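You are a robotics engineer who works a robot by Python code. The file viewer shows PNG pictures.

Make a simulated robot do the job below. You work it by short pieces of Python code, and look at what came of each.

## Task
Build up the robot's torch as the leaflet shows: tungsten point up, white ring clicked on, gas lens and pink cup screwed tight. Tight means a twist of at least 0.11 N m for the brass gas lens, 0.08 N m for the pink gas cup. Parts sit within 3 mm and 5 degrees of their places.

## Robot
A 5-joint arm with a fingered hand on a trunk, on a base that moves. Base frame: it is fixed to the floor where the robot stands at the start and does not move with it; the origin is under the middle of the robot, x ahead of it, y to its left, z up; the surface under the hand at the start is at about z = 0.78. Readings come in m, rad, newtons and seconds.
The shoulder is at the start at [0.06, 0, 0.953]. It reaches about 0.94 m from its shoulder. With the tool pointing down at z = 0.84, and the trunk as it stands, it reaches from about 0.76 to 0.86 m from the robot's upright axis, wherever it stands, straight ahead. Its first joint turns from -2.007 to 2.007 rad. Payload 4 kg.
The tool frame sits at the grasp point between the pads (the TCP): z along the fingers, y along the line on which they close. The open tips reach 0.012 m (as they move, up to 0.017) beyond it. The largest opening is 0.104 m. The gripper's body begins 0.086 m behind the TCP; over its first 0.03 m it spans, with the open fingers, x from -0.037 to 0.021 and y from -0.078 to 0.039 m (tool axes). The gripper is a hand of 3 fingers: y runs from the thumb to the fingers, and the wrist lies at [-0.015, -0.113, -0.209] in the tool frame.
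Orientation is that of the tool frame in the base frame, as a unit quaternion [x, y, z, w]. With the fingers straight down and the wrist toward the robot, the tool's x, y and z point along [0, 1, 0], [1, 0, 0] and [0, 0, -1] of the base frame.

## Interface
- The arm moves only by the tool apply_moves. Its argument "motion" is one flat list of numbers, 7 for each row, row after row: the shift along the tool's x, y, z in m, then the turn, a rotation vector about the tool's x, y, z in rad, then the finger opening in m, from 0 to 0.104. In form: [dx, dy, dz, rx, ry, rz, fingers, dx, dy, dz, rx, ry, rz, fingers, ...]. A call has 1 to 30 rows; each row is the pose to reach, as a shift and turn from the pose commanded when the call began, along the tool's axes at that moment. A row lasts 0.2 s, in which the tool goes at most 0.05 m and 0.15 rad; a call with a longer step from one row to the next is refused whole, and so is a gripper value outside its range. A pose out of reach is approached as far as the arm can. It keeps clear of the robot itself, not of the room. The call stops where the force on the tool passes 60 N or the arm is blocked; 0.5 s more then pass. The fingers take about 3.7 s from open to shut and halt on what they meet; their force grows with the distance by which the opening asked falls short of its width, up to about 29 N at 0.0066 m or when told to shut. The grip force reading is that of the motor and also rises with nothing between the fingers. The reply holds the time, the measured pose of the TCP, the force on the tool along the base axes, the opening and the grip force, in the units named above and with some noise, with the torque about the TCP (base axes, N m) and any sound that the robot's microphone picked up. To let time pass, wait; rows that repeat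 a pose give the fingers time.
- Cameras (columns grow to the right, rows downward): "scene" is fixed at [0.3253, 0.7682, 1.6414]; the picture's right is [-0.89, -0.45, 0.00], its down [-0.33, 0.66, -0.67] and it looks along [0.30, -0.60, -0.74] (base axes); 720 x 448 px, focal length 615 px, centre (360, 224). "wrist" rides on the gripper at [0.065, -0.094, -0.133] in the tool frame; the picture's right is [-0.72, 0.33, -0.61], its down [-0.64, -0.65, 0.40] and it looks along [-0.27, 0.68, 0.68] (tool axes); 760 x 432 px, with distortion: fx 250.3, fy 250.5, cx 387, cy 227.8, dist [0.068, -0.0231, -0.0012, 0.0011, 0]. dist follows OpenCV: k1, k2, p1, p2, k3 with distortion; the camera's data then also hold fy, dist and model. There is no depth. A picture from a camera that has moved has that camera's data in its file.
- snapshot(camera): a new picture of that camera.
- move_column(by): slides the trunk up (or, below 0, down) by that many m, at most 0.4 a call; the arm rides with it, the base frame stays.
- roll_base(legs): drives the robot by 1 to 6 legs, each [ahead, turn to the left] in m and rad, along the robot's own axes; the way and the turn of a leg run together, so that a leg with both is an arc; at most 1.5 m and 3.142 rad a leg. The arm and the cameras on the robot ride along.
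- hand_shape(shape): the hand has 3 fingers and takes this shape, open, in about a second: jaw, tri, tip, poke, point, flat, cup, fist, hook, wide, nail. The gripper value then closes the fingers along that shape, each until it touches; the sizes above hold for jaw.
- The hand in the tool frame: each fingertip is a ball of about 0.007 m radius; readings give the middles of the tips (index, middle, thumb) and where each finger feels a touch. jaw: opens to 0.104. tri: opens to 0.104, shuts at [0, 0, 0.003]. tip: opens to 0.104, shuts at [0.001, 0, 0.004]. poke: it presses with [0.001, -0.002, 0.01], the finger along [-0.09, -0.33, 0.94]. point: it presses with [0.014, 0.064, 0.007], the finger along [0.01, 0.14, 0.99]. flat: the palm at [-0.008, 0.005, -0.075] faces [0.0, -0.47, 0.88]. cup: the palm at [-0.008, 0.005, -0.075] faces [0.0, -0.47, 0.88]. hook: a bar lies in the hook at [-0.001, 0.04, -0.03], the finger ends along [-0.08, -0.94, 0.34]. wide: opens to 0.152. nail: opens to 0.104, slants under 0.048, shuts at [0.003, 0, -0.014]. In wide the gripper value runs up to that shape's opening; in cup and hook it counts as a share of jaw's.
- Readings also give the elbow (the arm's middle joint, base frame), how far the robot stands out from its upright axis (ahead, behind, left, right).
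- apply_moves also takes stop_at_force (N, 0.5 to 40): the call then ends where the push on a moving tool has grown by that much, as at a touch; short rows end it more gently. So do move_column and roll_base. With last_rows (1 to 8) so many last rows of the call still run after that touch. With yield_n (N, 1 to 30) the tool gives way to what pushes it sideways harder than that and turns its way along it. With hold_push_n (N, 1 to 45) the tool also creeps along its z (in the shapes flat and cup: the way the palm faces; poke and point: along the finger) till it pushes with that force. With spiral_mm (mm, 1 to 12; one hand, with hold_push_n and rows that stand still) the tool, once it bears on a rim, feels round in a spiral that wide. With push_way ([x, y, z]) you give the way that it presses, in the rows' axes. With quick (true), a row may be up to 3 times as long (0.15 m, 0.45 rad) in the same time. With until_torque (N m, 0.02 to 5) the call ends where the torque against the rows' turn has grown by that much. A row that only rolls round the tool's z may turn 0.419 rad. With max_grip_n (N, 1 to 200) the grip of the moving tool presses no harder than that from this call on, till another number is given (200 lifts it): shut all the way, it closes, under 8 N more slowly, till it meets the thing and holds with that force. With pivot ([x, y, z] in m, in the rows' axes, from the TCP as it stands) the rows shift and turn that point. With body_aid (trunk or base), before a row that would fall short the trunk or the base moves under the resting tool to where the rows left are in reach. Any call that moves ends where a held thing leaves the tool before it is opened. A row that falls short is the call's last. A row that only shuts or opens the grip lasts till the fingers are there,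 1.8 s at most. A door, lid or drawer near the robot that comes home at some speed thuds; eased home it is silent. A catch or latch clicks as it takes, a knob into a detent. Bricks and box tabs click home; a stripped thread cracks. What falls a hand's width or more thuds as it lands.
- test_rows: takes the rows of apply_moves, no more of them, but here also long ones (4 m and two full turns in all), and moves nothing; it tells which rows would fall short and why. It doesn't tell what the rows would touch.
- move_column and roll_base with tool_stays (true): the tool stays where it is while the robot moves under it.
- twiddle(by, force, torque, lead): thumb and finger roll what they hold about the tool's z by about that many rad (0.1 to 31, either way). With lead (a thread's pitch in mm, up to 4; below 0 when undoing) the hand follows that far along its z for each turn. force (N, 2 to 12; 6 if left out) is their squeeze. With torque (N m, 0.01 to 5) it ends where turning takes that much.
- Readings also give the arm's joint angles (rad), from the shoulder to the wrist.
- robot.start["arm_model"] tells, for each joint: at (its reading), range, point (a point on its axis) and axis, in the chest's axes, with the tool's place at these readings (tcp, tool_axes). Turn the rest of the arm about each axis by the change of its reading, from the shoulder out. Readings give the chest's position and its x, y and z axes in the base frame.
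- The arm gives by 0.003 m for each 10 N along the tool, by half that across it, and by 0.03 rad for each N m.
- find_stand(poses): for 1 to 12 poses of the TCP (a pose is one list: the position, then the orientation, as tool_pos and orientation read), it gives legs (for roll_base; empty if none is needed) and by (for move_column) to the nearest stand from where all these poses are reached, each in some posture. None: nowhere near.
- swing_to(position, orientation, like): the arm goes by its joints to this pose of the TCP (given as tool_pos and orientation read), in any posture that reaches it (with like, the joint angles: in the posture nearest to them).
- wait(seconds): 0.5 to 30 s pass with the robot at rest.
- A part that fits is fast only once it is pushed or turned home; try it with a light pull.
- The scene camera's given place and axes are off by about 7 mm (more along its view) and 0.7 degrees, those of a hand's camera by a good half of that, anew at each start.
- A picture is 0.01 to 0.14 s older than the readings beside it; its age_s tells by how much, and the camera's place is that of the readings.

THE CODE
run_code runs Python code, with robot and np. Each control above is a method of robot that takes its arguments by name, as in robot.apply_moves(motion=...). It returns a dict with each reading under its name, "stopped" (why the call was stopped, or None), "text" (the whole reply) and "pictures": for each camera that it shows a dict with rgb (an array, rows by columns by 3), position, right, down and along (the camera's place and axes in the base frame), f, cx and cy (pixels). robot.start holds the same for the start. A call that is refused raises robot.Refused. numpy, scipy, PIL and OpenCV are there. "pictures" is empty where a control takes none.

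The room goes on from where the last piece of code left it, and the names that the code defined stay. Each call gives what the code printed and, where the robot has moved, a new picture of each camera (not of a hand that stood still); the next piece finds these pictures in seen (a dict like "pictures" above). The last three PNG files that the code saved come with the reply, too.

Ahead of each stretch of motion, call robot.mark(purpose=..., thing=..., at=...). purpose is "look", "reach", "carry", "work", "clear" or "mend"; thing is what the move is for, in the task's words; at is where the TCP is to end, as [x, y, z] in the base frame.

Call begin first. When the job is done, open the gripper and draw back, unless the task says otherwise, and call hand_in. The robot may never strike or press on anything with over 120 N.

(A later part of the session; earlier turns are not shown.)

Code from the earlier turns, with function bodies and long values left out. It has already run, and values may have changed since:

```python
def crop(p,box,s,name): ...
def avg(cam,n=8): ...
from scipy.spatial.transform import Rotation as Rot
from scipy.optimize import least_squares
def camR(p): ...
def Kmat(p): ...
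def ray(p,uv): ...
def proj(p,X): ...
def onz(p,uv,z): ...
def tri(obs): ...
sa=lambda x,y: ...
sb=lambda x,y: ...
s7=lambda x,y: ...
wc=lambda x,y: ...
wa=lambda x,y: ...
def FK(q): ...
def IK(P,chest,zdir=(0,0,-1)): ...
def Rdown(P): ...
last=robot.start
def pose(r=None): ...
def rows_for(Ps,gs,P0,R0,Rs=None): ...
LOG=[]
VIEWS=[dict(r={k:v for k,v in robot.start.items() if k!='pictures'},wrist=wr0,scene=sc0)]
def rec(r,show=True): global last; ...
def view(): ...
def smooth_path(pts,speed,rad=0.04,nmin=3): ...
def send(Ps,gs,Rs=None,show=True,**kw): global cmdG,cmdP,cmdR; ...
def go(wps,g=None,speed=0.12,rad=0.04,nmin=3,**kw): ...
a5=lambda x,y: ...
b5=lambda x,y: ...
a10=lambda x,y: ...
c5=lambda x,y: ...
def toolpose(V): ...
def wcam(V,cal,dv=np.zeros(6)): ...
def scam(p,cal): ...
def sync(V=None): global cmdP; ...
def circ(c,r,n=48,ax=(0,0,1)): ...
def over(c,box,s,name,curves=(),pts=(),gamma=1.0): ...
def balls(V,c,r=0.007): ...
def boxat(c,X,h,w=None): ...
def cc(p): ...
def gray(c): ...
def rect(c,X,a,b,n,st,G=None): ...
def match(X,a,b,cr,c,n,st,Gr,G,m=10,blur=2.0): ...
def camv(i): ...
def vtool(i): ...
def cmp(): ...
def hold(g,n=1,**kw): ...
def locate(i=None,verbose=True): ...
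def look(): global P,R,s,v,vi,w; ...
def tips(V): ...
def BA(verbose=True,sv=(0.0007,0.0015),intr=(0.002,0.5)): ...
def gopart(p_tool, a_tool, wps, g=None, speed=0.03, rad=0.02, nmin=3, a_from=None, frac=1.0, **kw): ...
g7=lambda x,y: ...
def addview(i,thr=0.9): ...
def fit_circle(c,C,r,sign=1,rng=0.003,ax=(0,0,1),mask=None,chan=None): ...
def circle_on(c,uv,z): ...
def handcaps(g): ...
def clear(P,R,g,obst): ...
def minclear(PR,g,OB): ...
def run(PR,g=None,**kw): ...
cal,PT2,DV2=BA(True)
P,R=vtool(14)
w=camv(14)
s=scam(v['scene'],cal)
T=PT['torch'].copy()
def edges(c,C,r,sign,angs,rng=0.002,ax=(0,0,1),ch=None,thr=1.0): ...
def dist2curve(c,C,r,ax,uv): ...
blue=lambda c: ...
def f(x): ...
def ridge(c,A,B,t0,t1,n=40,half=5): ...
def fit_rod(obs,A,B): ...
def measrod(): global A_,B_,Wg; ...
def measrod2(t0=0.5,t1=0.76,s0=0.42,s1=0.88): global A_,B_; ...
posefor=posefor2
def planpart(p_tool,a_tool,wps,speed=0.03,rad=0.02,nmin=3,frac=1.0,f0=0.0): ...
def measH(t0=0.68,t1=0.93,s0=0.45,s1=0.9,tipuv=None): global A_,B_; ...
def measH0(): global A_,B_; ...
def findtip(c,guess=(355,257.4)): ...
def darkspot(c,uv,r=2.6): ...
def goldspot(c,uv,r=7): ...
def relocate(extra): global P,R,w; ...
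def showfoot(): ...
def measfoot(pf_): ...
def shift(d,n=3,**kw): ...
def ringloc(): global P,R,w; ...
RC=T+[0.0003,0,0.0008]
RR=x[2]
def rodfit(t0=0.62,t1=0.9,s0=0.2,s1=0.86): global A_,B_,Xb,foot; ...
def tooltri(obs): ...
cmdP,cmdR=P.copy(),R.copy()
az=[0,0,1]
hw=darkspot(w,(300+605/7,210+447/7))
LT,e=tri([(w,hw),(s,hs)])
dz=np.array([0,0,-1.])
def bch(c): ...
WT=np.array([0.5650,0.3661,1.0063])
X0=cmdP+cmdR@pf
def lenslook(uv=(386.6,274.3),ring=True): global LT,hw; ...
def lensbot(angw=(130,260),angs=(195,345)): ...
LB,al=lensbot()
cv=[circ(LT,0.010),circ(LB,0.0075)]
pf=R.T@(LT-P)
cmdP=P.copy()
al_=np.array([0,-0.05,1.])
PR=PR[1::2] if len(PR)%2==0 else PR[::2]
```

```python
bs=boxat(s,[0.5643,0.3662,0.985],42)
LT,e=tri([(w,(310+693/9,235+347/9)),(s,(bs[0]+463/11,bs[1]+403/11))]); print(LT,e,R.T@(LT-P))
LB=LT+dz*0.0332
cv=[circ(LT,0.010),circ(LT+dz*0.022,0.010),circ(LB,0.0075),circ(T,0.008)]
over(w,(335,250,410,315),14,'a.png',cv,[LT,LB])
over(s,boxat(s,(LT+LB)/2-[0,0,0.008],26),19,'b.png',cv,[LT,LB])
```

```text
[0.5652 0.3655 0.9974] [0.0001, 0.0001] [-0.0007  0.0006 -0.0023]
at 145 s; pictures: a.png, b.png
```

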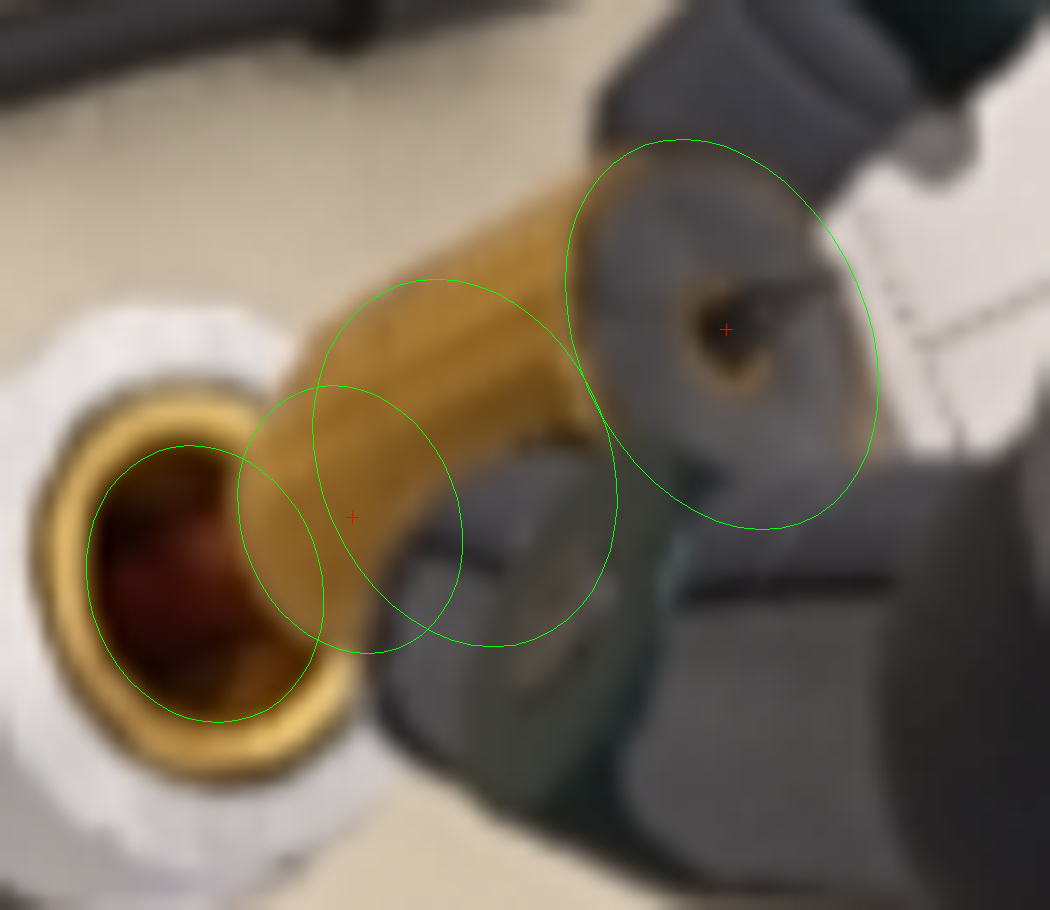

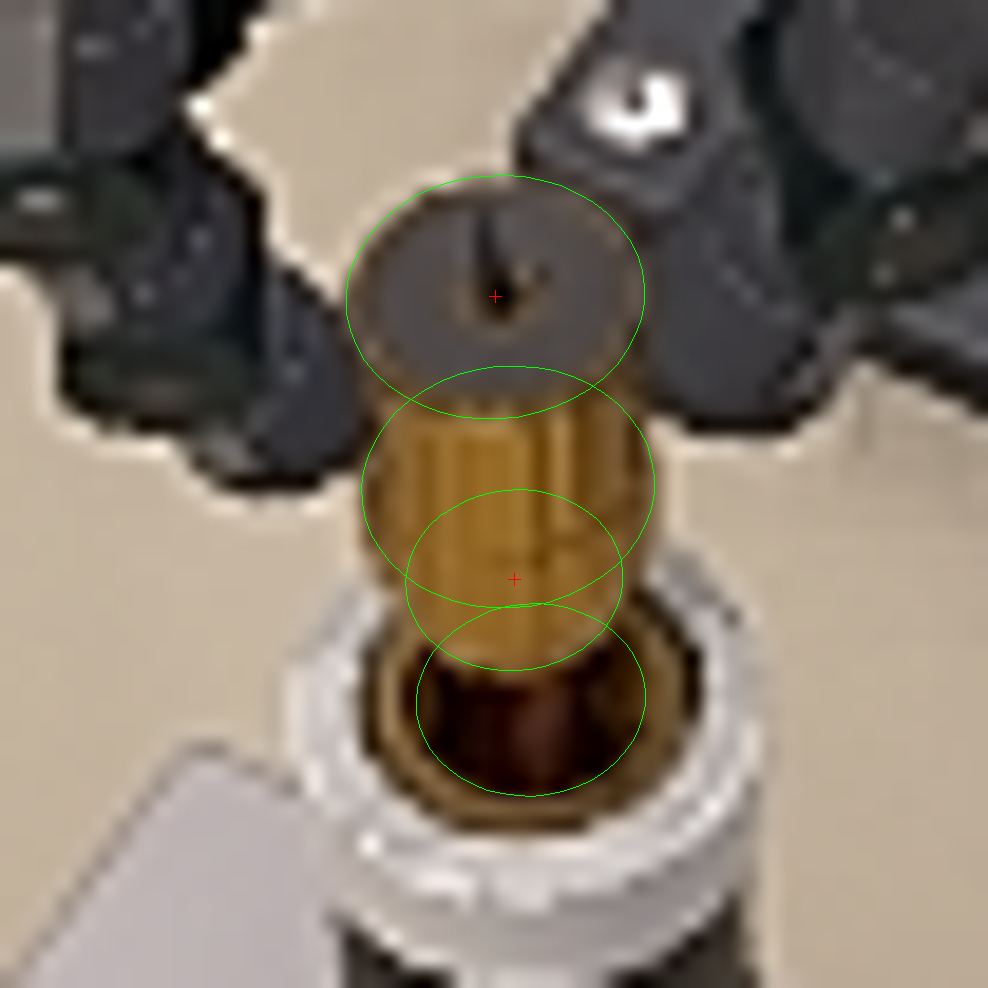

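```python
pf=R.T@(LT-P); cmdP=P.copy(); X0=cmdP+cmdR@pf; print(X0)
PR=planpart(pf,al_,[[0.5643,0.3661,0.992],[0.5643,0.3661,0.975]],speed=0.0035,rad=0.002,nmin=4); print(len(PR))
PR=PR[1::2] if len(PR)%2==0 else PR[::2]
r=run(PR,stop_at_force=2.5)
look(); ringloc()
Lp=P+R@pf; print(Lp)
cv=[circ(Lp,0.010),circ(Lp+dz*0.022,0.010),circ(RC,RR)]
over(w,(320,235,430,335),9,'a.png',cv,[Lp])
over(s,boxat(s,[0.5643,0.3662,0.985],42),11,'b.png',cv,[Lp])
```

```text
[0.5652 0.3655 0.9974]
30
time_s: 147.4
tool_pos: [0.5644, 0.3672, 0.9805]
orientation: [0.466, 0.885, 0.021, 0.01]
wrist_force: [0.5, -1.0, 0.8]
ft_torque: [0.0, 0.02, -0.01]
finger_gap: 0.016
grip_force: 7.4
shape: tip
fingertips: [[0.0001, 0.0149, 0.0042], [-0.0083, -0.0019, -0.0595], [0.0005, -0.0159, 0.0028]]
touch: [[-0.0002, 0.0101, 0.0047], -, [-0.0006, -0.0099, 0.0032]]
joint angles: [-0.606, 0.351, 0.0, 1.538, 0.0, 0.562, 0.002]
joints allow a turn about the tool's z of: [0.0, 0.0]
chest position: [0.0004, 0.001, 0.9537]
stopped in row 11: the force on the tool changed by as much as was asked; the commanded pose now lies on the row's line, as far along as the tool got 

cmd [0.5644 0.3672 0.9805] err mm [0. 0. 0.] rot err [0. 0. 0.]
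view 52
view 52 leaflet 11 []
['Lx1', 'Lx2', 'Lx3', 'Lx4', 'Lx5', 'Lx6', 'Lx7']
dv [ 0.3  0.1 -1.6 -0.2  0.6  2. ] rms 0.35
tool [0.5639 0.3665 0.9804] z [ 0.0373  0.0267 -0.9989] vs cmd [-0.5 -0.7 -0.1]
ringloc 29 [0.5637 0.3668 0.9802] [-0.3 -0.1 -1.6 -0.7  2.1  1.1]
[0.5644 0.3665 0.9826]
at 147 s; pictures: scene, wrist, a.png, b.png
```

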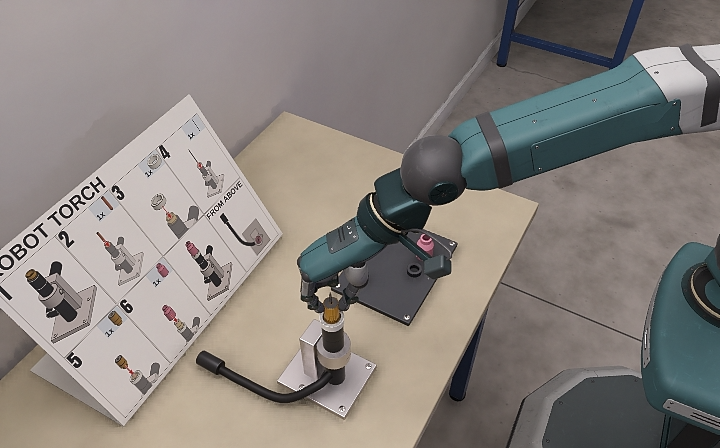

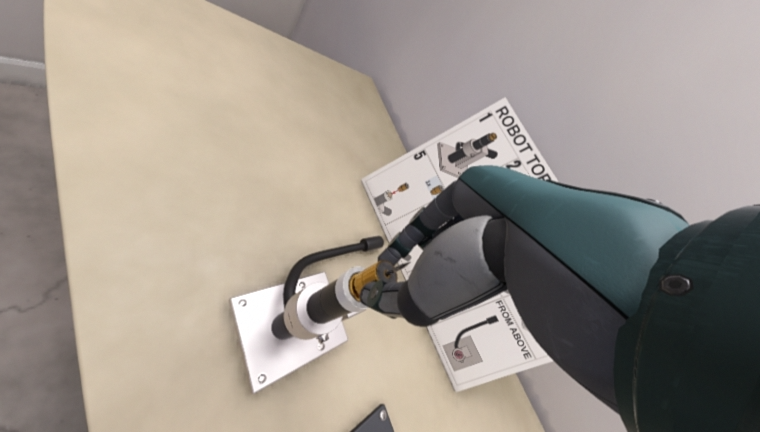

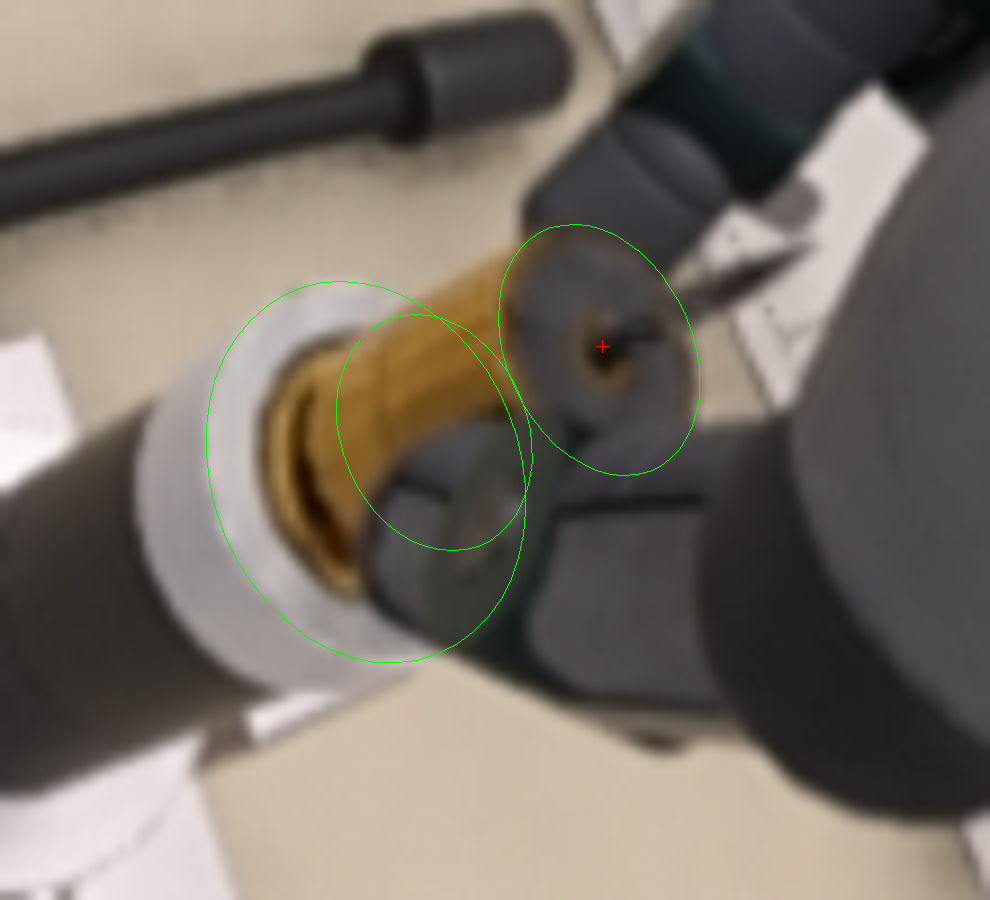

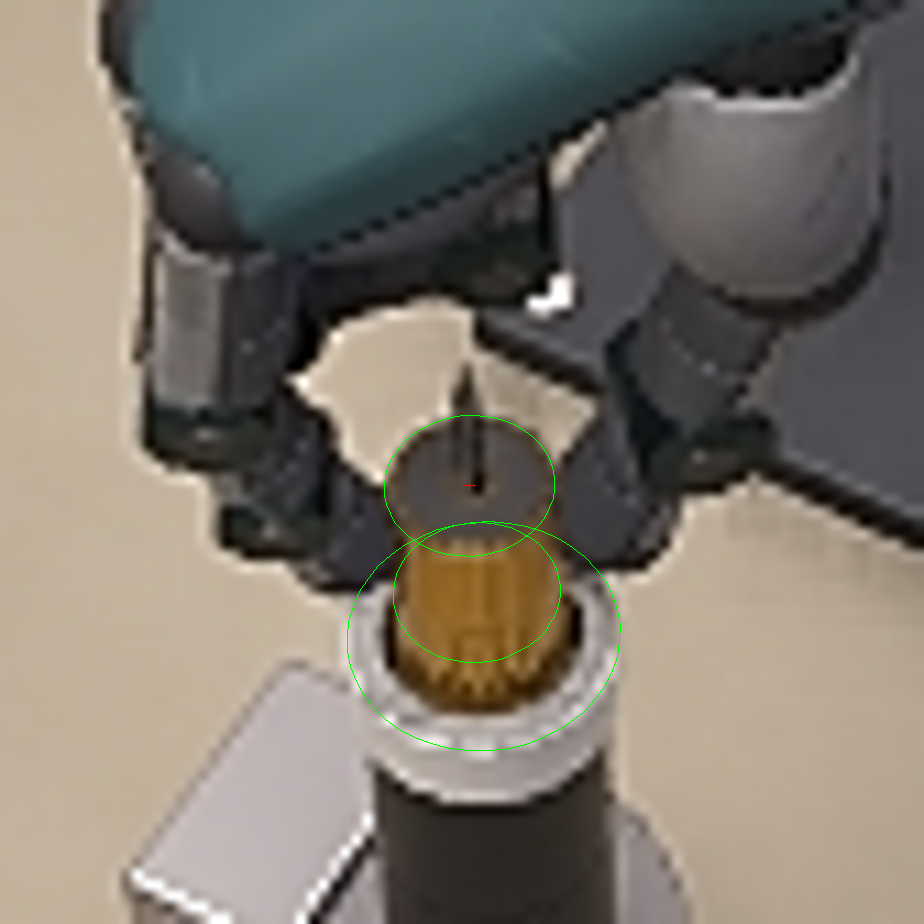

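```python
robot.mark(purpose='work',thing='brass gas lens',at=[0.5637,0.3666,0.974])
r=robot.twiddle(by=6.28,force=6,torque=0.06,lead=1.5); rec(r); cmdP,cmdR=pose(r); cmdG=r['finger_gap']
look(); ringloc()
Lp0=Lp.copy()
cv=[circ(Lp,0.010),circ(RC,RR)]
over(w,(320,235,430,335),9,'a.png',cv,[Lp])
over(s,boxat(s,[0.5643,0.3662,0.985],42),11,'b.png',cv,[Lp])
```

```text
time_s: 165.9
tool_pos: [0.5629, 0.3679, 0.9791]
orientation: [0.464, 0.886, 0.022, 0.011]
wrist_force: [-0.5, -0.2, -0.8]
ft_torque: [-0.04, -0.01, 0.02]
finger_gap: 0.022
grip_force: 0.0
shape: tip
fingertips: [[0.0051, 0.0183, 0.0043], [-0.0091, -0.0018, -0.0506], [-0.0062, -0.0175, 0.0023]]
joint angles: [-0.606, 0.349, 0.0, 1.543, 0.0, 0.557, 0.002]
chest position: [0.0004, 0.0012, 0.9537]
fingers rolled: 6.283
strokes: 9 

view 53
view 53 leaflet 7 []
['Lx1', 'Lx2', 'Lx3', 'Lx4', 'Lx5', 'Lx6', 'Lx7']
dv [-0.3  0.2 -0.3 -0.4 -0.7  1.1] rms 0.6
tool [0.5633 0.3669 0.9791] z [ 0.0374  0.0279 -0.9989] vs cmd [ 0.4 -1.  -0. ]
ringloc 29 [0.5631 0.3673 0.979 ] [-0.8 -0.3 -0.3 -1.6  0.5 -0. ]
at 166 s; pictures: scene, wrist, a.png, b.png
```

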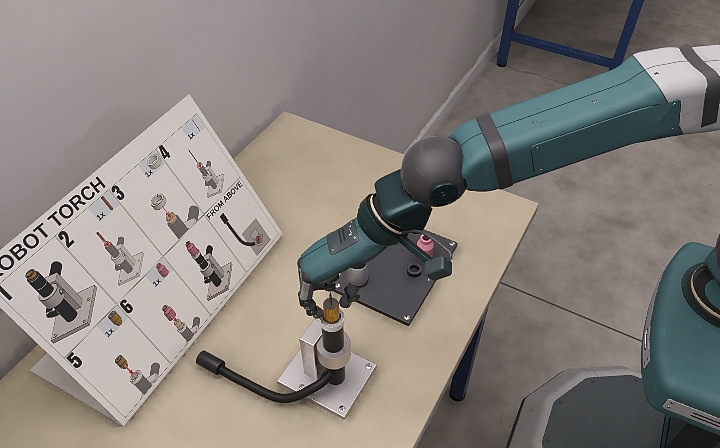

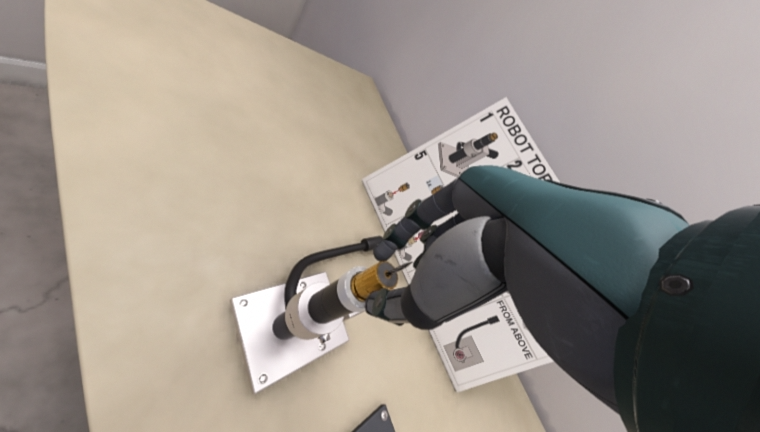

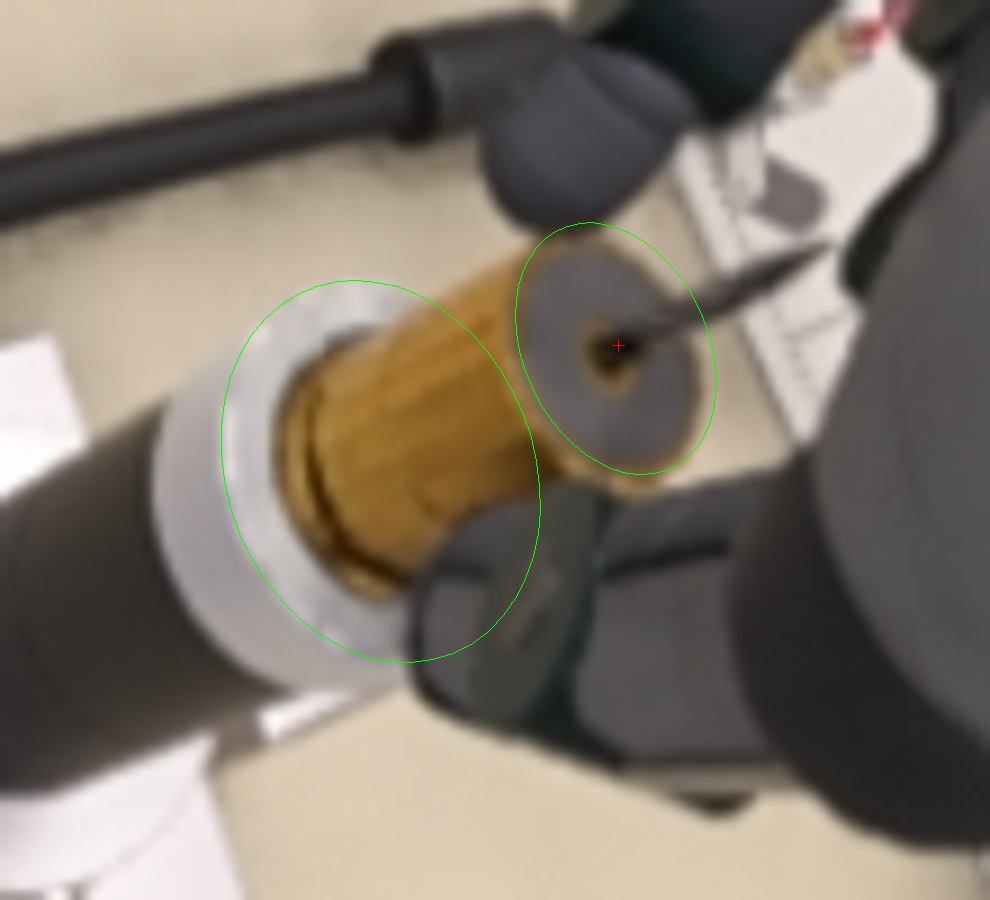

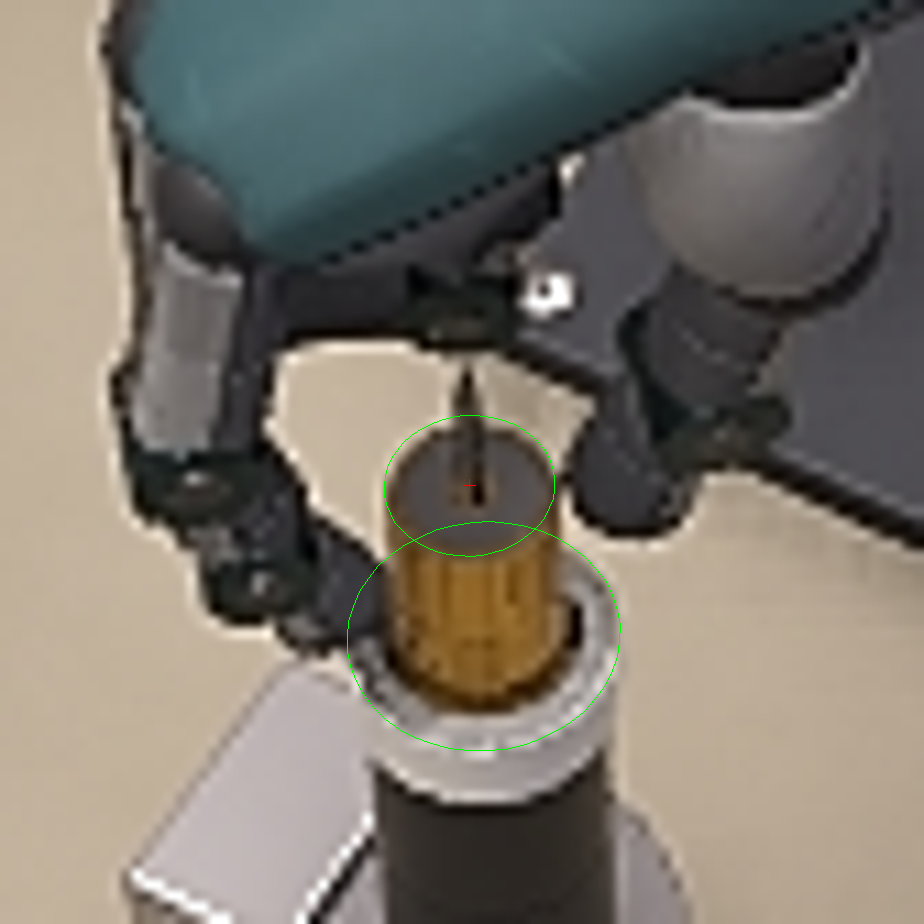

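```python
def goldch(c):
    a=c['rgbf']; return a[:,:,0]-a[:,:,2]
def lenstop(z0,angs=((110,300),)):
    # inner edge of the brass rim round the grey screen
    X=np.array([0.5643,0.3662,z0]); rr=0.0088
    for it in range(3):
        ew=edges(w,X,rr,-1,list(angs),rng=0.002,ch=goldch(w)); es=edges(s,X,rr,-1,[(180,360)],rng=0.002,ch=goldch(s))
        so=least_squares(lambda x:np.r_[dist2curve(w,x[:3],x[3],(0,0,1),ew),dist2curve(s,x[:3],x[3],(0,0,1),es),(x[3]-0.0088)/0.0002],np.r_[X,rr],x_scale=1e-3,loss='soft_l1',f_scale=0.2); X=so.x[:3]; rr=so.x[3]
    print('lens top',X,rr.round(4),np.std(so.fun).round(2),len(ew),len(es),'tool',R.T@(X-P)); return X
LT=lenstop(0.981)
w_,s_,P_,R_=w,s,P,R
w,s=camv(52),scam(VIEWS[52]['scene'],cal); P,R=vtool(52); lenstop(0.9826,((110,220),))
w,s,P,R=w_,s_,P_,R_
bs=boxat(s,[0.5643,0.3662,0.985],42)
tp,e=tri([(w,(320+836/9,235+243/9)),(s,(bs[0]+467/11,bs[1]+362/11))]); print('tip',tp,e,R.T@(tp-P))
kn,e=tri([(w,(320+842/9,235+270/9)),(s,(bs[0]+465/11,bs[1]+348/11))]); print('knuckle',kn,e,R.T@(kn-P))
cv=[circ(LT,0.0088)]
over(w,(360,220,460,310),10,'a.png',cv,[LT,tp,kn],gamma=0.7)
over(s,boxat(s,[0.5643,0.3662,1.0],26),18,'b.png',cv,[LT,tp,kn],gamma=0.7)
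```

```text
lens top [0.5642 0.3663 0.981 ] 0.0086 0.22 39 36 tool [-0.0014  0.0004 -0.0019]
lens top [0.5639 0.3663 0.9823] 0.0085 0.29 22 28 tool [-0.0005  0.     -0.0021]
tip [0.5639 0.3662 1.0069] [0.0001, 0.0001] [-0.0013  0.0013 -0.0278]
knuckle [0.5652 0.3641 1.0056] [0.0003, 0.0003] [-0.0038  0.0012 -0.0265]
at 166 s; pictures: a.png, b.png
```

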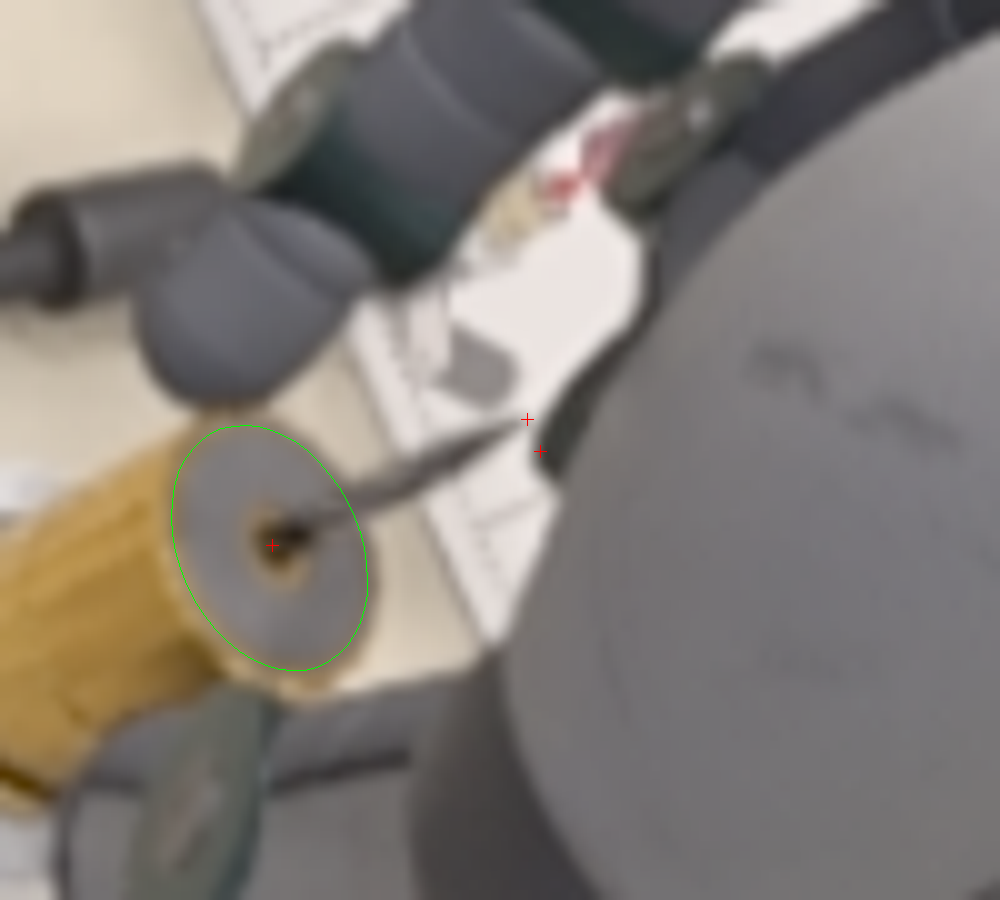

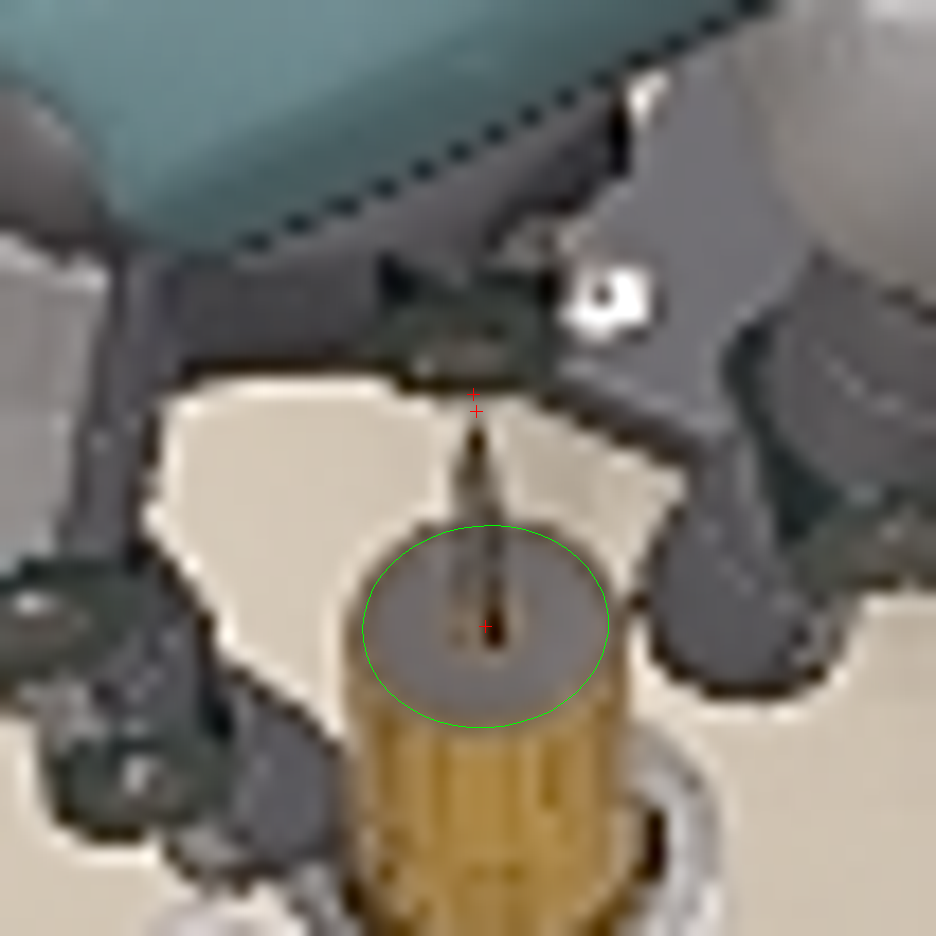

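```python
cmdP=P.copy(); cmdR=posefor(pf,al_,[0.5643,0.3662,0.98])[1]
pc=np.array([-0.0003,0,0.0034]); a2=np.array([-0.035,-0.05,1.])
PR=planpart(pc,a2,[[0.5642,0.3663,0.975]],speed=0.002,nmin=2)[-2:]
r=run(PR,g=0.023)
r=robot.twiddle(by=19,force=6,torque=0.06,lead=1.4); rec(r); cmdP,cmdR=pose(r); cmdG=r['finger_gap']
look(); ringloc()
LT=lenstop(P[2]+0.0025)
cv=[circ(LT,0.0086),circ(RC,RR)]
over(w,(320,225,440,335),9,'a.png',cv,[LT])
over(s,boxat(s,[0.5643,0.3662,0.985],42),11,'b.png',cv,[LT])
```

```text
time_s: 166.8
tool_pos: [0.5642, 0.3671, 0.9782]
orientation: [0.485, 0.874, 0.03, -0.003]
wrist_force: [0.7, -0.3, -0.4]
ft_torque: [-0.03, 0.0, -0.01]
finger_gap: 0.0226
grip_force: 0.1
shape: tip
fingertips: [[-0.0001, 0.0191, 0.0047], [-0.009, -0.0039, -0.0481], [0.0005, -0.0201, 0.0033]]
joint angles: [-0.6, 0.346, 0.0, 1.553, 0.0, 0.546, 0.054]
joints allow a turn about the tool's z of: [0.0, 0.0]
chest position: [0.0004, 0.0012, 0.9537] 

cmd [0.564  0.3664 0.9784] err mm [ 0.2399  0.736  -0.2042] rot err [ 0.0004 -0.0005 -0.0013]
time_s: 202.8
tool_pos: [0.5628, 0.366, 0.9759]
orientation: [0.484, 0.874, 0.031, -0.003]
wrist_force: [0.6, 0.5, 0.3]
mean force: [0.23, 0.03, 0.02]
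ft_torque: [0.02, 0.0, 0.0]
finger_gap: 0.0221
grip_force: 0.1
shape: tip
fingertips: [[0.0003, 0.0205, 0.006], [-0.0086, -0.0038, -0.0513], [0.001, -0.0199, 0.0037]]
joint angles: [-0.602, 0.347, 0.0, 1.56, 0.0, 0.539, 0.054]
chest position: [0.0004, 0.0012, 0.9537]
fingers rolled: 13.23
strokes: 17
stopped: the twist at the wrist rose to the torque asked for 

view 54
view 54 leaflet 9 []
['Lx1', 'Lx2', 'Lx3', 'Lx4', 'Lx5', 'Lx6', 'Lx7']
dv [ 0.1 -0.1 -0.9 -1.  -0.4 -0.6] rms 0.08
tool [0.5637 0.3658 0.9756] z [ 0.0243  0.0555 -0.9982] vs cmd [ 0.9 -0.2 -0.3]
ringloc 29 [0.5635 0.3659 0.9754] [-0.3  0.  -0.9 -0.7  0.5 -0.9]
lens top [0.5644 0.3662 0.977 ] 0.0087 0.15 39 36 tool [-0.0001  0.001  -0.0015]
at 203 s; pictures: scene, wrist, a.png, b.png
```

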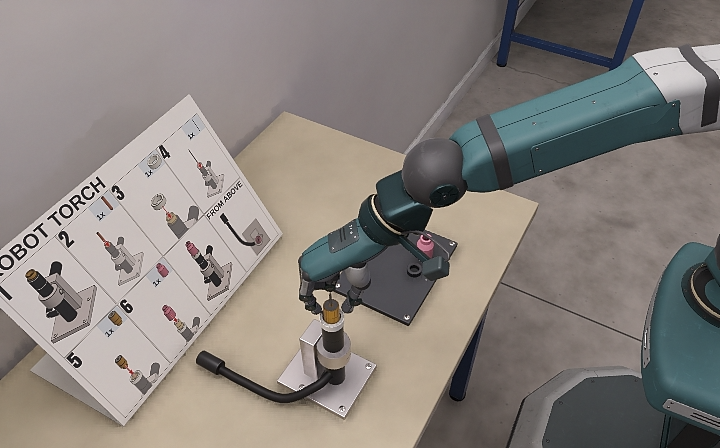

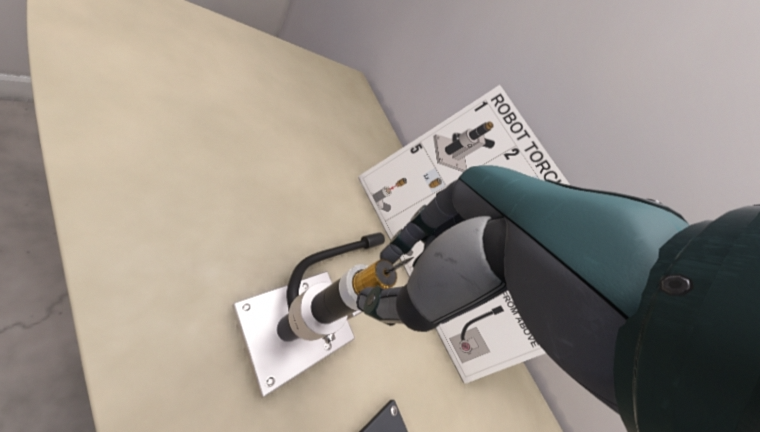

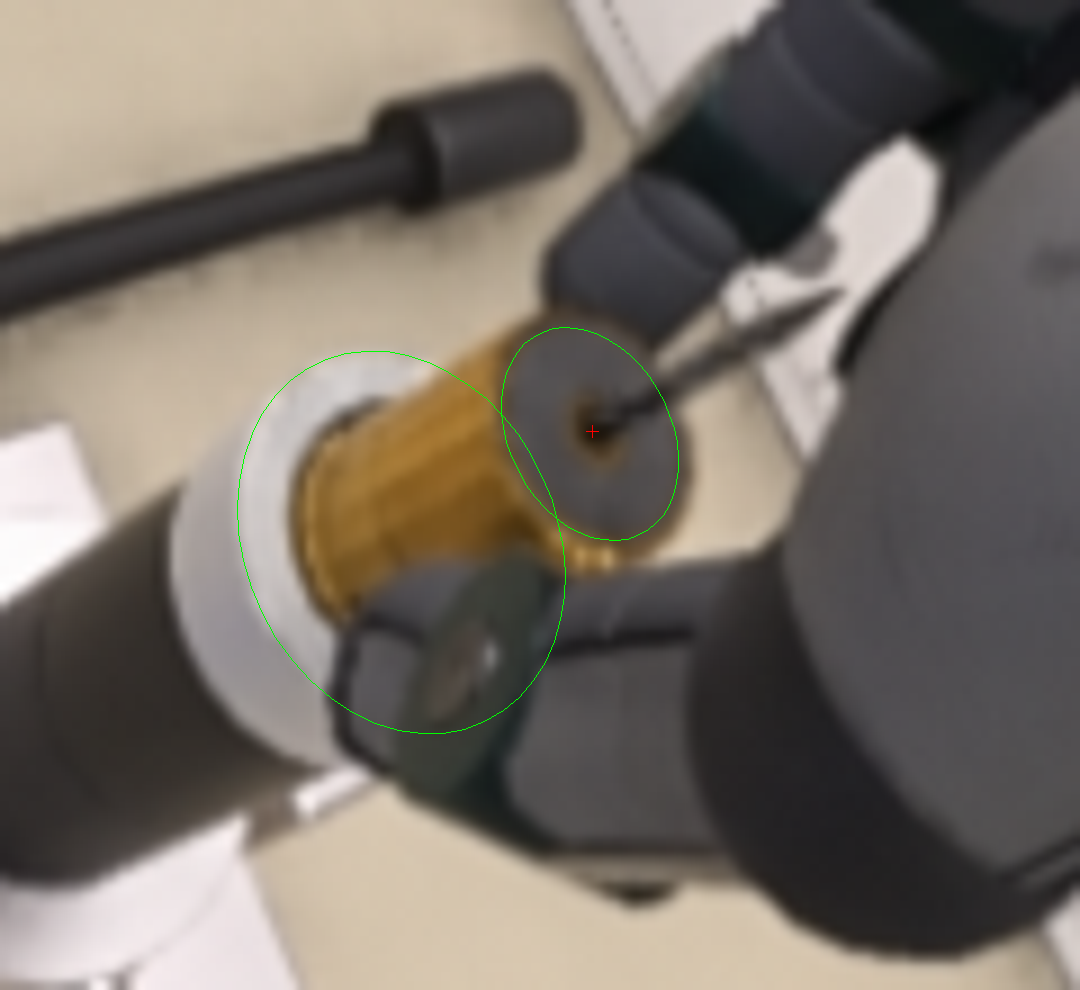

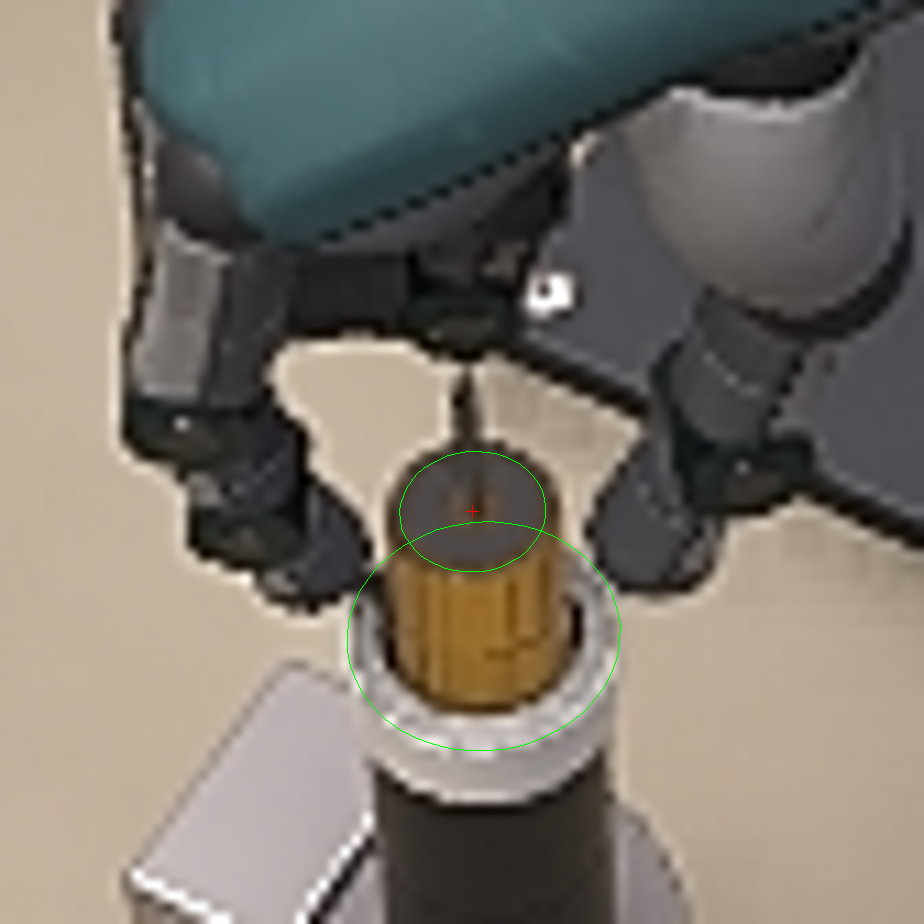

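```python
cmdP=P.copy(); cmdR=posefor(pc,a2,[0.5643,0.3662,0.972])[1]
r=run([posefor(pc,a2,[0.5643,0.3662,0.9707])],g=0.023,max_grip_n=200,show=False)
r=robot.twiddle(by=3.0,force=12,torque=0.155,lead=2.0); rec(r); cmdP,cmdR=pose(r); cmdG=r['finger_gap']
look(); ringloc()
LT=lenstop(0.977)
cv=[circ(LT,0.0086),circ(RC,RR)]
over(w,(320,225,440,335),9,'a.png',cv,[LT])
over(s,boxat(s,[0.5643,0.3662,0.985],42),11,'b.png',cv,[LT])
```

```text
time_s: 215.2
tool_pos: [0.5648, 0.3661, 0.9722]
orientation: [0.484, 0.874, 0.031, -0.003]
wrist_force: [1.8, -0.3, -0.1]
mean force: [1.53, 0.4, 0.04]
ft_torque: [-0.02, 0.0, 0.02]
finger_gap: 0.0148
grip_force: 12.1
shape: tip
fingertips: [[-0.0005, 0.0122, 0.0037], [-0.0085, -0.0025, -0.0572], [0.0, -0.0153, 0.0036]]
touch: [[-0.0001, 0.009, 0.0042], -, [-0.0003, -0.0117, 0.003]]
joint angles: [-0.6, 0.353, 0.0, 1.559, 0.0, 0.534, 0.054]
chest position: [0.0006, 0.0012, 0.9537]
fingers rolled: 1.326
strokes: 2
stopped: the wrist has no room to roll 

view 55
view 55 leaflet 10 []
['Lx1', 'Lx2', 'Lx3', 'Lx5', 'Lx6', 'Lx7']
dv [-0.9 -0.3 -0.5  0.2  0.2 -0. ] rms 0.1
tool [0.5652 0.3664 0.9727] z [ 0.0244  0.0547 -0.9982] vs cmd [0.4 0.3 0.5]
ringloc 30 [0.5652 0.3664 0.9727] [-0.9 -0.3 -0.5  0.2  0.2 -0.1]
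lens top [0.5644 0.3664 0.9769] 0.0084 0.37 24 29 tool [ 0.0006 -0.0004 -0.0042]
at 215 s; pictures: scene, wrist, a.png, b.png
```

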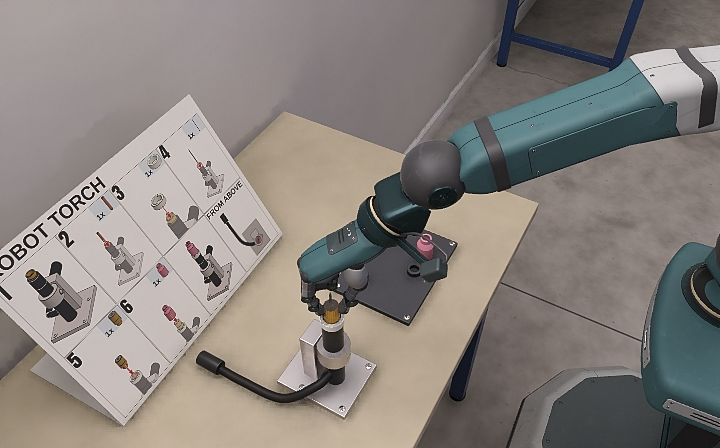

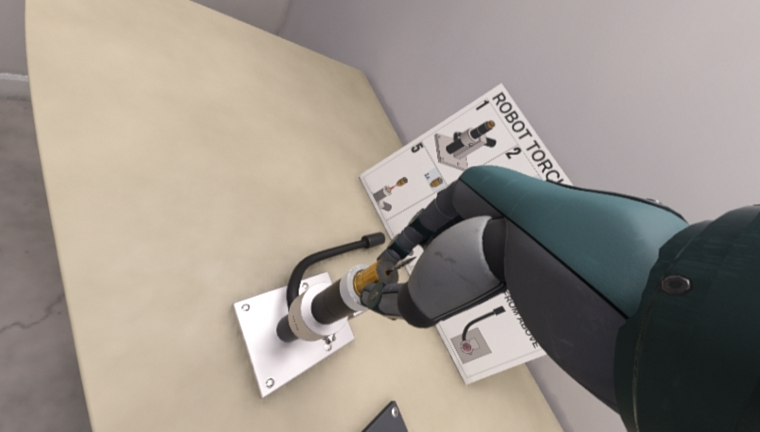

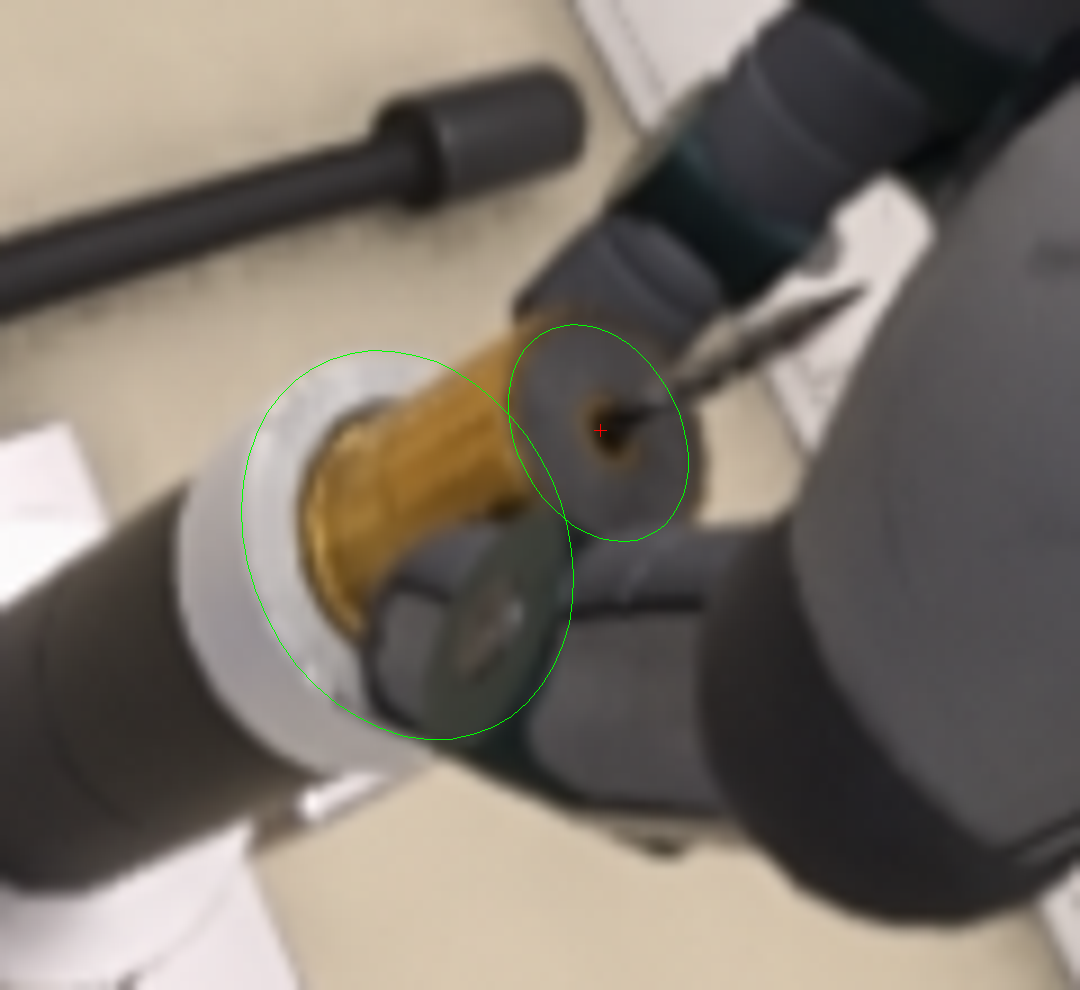

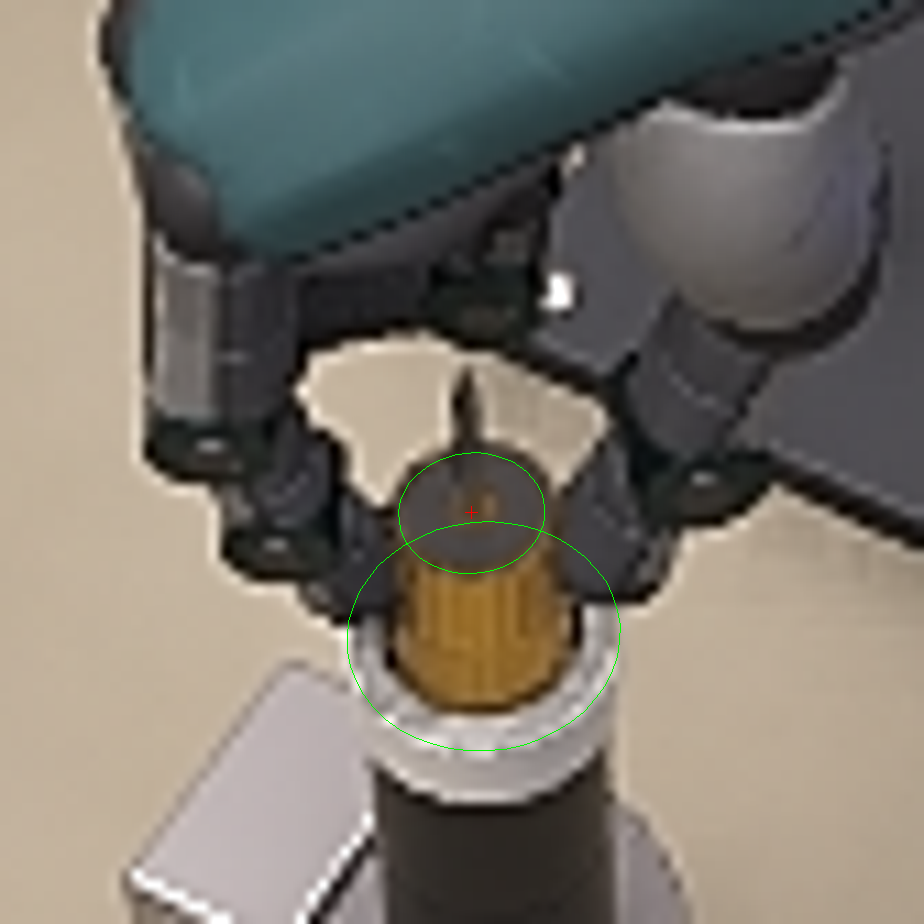

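```python
rr_=[robot.snapshot(camera='scene') for i in range(6)]
print(rr_[0].keys())
for x in rr_: print(x['time_s'],x.get('ft_torque'),x.get('wrist_force'),x.get('grip_force'))
tq=np.array([l['ft_torque'] for l in LOG if 'ft_torque' in l and l.get('grip_force',0)<1]); print(len(tq),tq.mean(0),tq.std(0))
print([(l['shape'],l['grip_force'],l['finger_gap']) for l in LOG if l.get('grip_force',0)>9])
```

```text
dict_keys(['stopped', 'text', 'taken', 'pictures'])
Traceback (most recent call last):
  File "code81", line 3, in <module>
    for x in rr_: print(x['time_s'],x.get('ft_torque'),x.get('wrist_force'),x.get('grip_force'))
                        ~^^^^^^^^^^
KeyError: 'time_s'
at 215 s; pictures: none, as the robot has not moved
```

```python
tq=np.array([l['ft_torque'] for l in LOG if 'ft_torque' in l and l.get('grip_force',0)<1]); print(len(tq),tq.mean(0),tq.std(0))
print([(l['shape'],l['grip_force'],l['finger_gap']) for l in LOG if l.get('grip_force',0)>9])
print(last.keys()); print(last['ft_torque'])
pq=R.T@(np.array([0.5643,0.3662,0.9691])-P); print('axis point in tool',pq)
R0=posefor(pq,a2,[0.5643,0.3662,0.9691])[1]
for b in (2,6,10,14,18,22):
    for ay in (-0.05,):
        a=np.array([-np.tan(np.radians(b)),ay,1]); p_,r_=posefor(pq,a,[0.5643,0.3662,0.9691])
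        print(b,np.degrees(Rot.from_matrix(r_@R0.T).as_rotvec()).round(1),'y axis',r_[:,1],'yaw',np.degrees(np.arctan2(r_[1,1],r_[0,1])).round(1),'tip in tool',r_.T@(np.array([0.564,0.3662,1.0069])-p_))
```

```text
30 [-0.0043  0.0027  0.0047] [0.0187 0.0237 0.0182]
[('tip', 10.1, 0.0044), ('tip', 10.0, 0.0044), ('tip', 10.0, 0.0044), ('tip', 9.7, 0.0044), ('tip', 24.7, 0.0231), ('tip', 24.9, 0.0231), ('tip', 25.4, 0.0225), ('tip', 12.1, 0.0148)]
dict_keys(['stopped', 'text', 'time_s', 'tool_pos', 'orientation', 'wrist_force', 'mean force', 'ft_torque', 'finger_gap', 'grip_force', 'shape', 'fingertips', 'touch', 'joint angles', 'elbow', 'trunk travel left (down, up)', 'robot x, y, heading', 'stands out', 'chest position', 'chest axes', 'fingers rolled', 'strokes', 'pictures'])
[-0.02, 0.0, 0.02]
axis point in tool [ 0.0002 -0.001   0.0036]
2 [-0. -0.  0.] y axis [0.8492 0.5258 0.0499] yaw 31.8 tip in tool [ 0.0017  0.0006 -0.0342]
6 [ 3.5  2.  -5.1] y axis [0.8941 0.4451 0.0497] yaw 26.5 tip in tool [ 0.0043  0.0006 -0.034 ]
10 [  7.1   3.6 -10. ] y axis [0.9304 0.3632 0.0492] yaw 21.3 tip in tool [ 0.0069  0.0005 -0.0336]
14 [ 10.9   5.  -14.7] y axis [0.9581 0.2825 0.0485] yaw 16.4 tip in tool [ 0.0094  0.0005 -0.0331]
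18 [ 14.9   6.1 -19. ] y axis [0.9777 0.2047 0.0475] yaw 11.8 tip in tool [ 0.012   0.0005 -0.0323]
22 [ 18.9   7.  -23. ] y axis [0.9902 0.1316 0.0463] yaw 7.6 tip in tool [ 0.0144  0.0004 -0.0314]
at 215 s; pictures: none, as the robot has not moved
```

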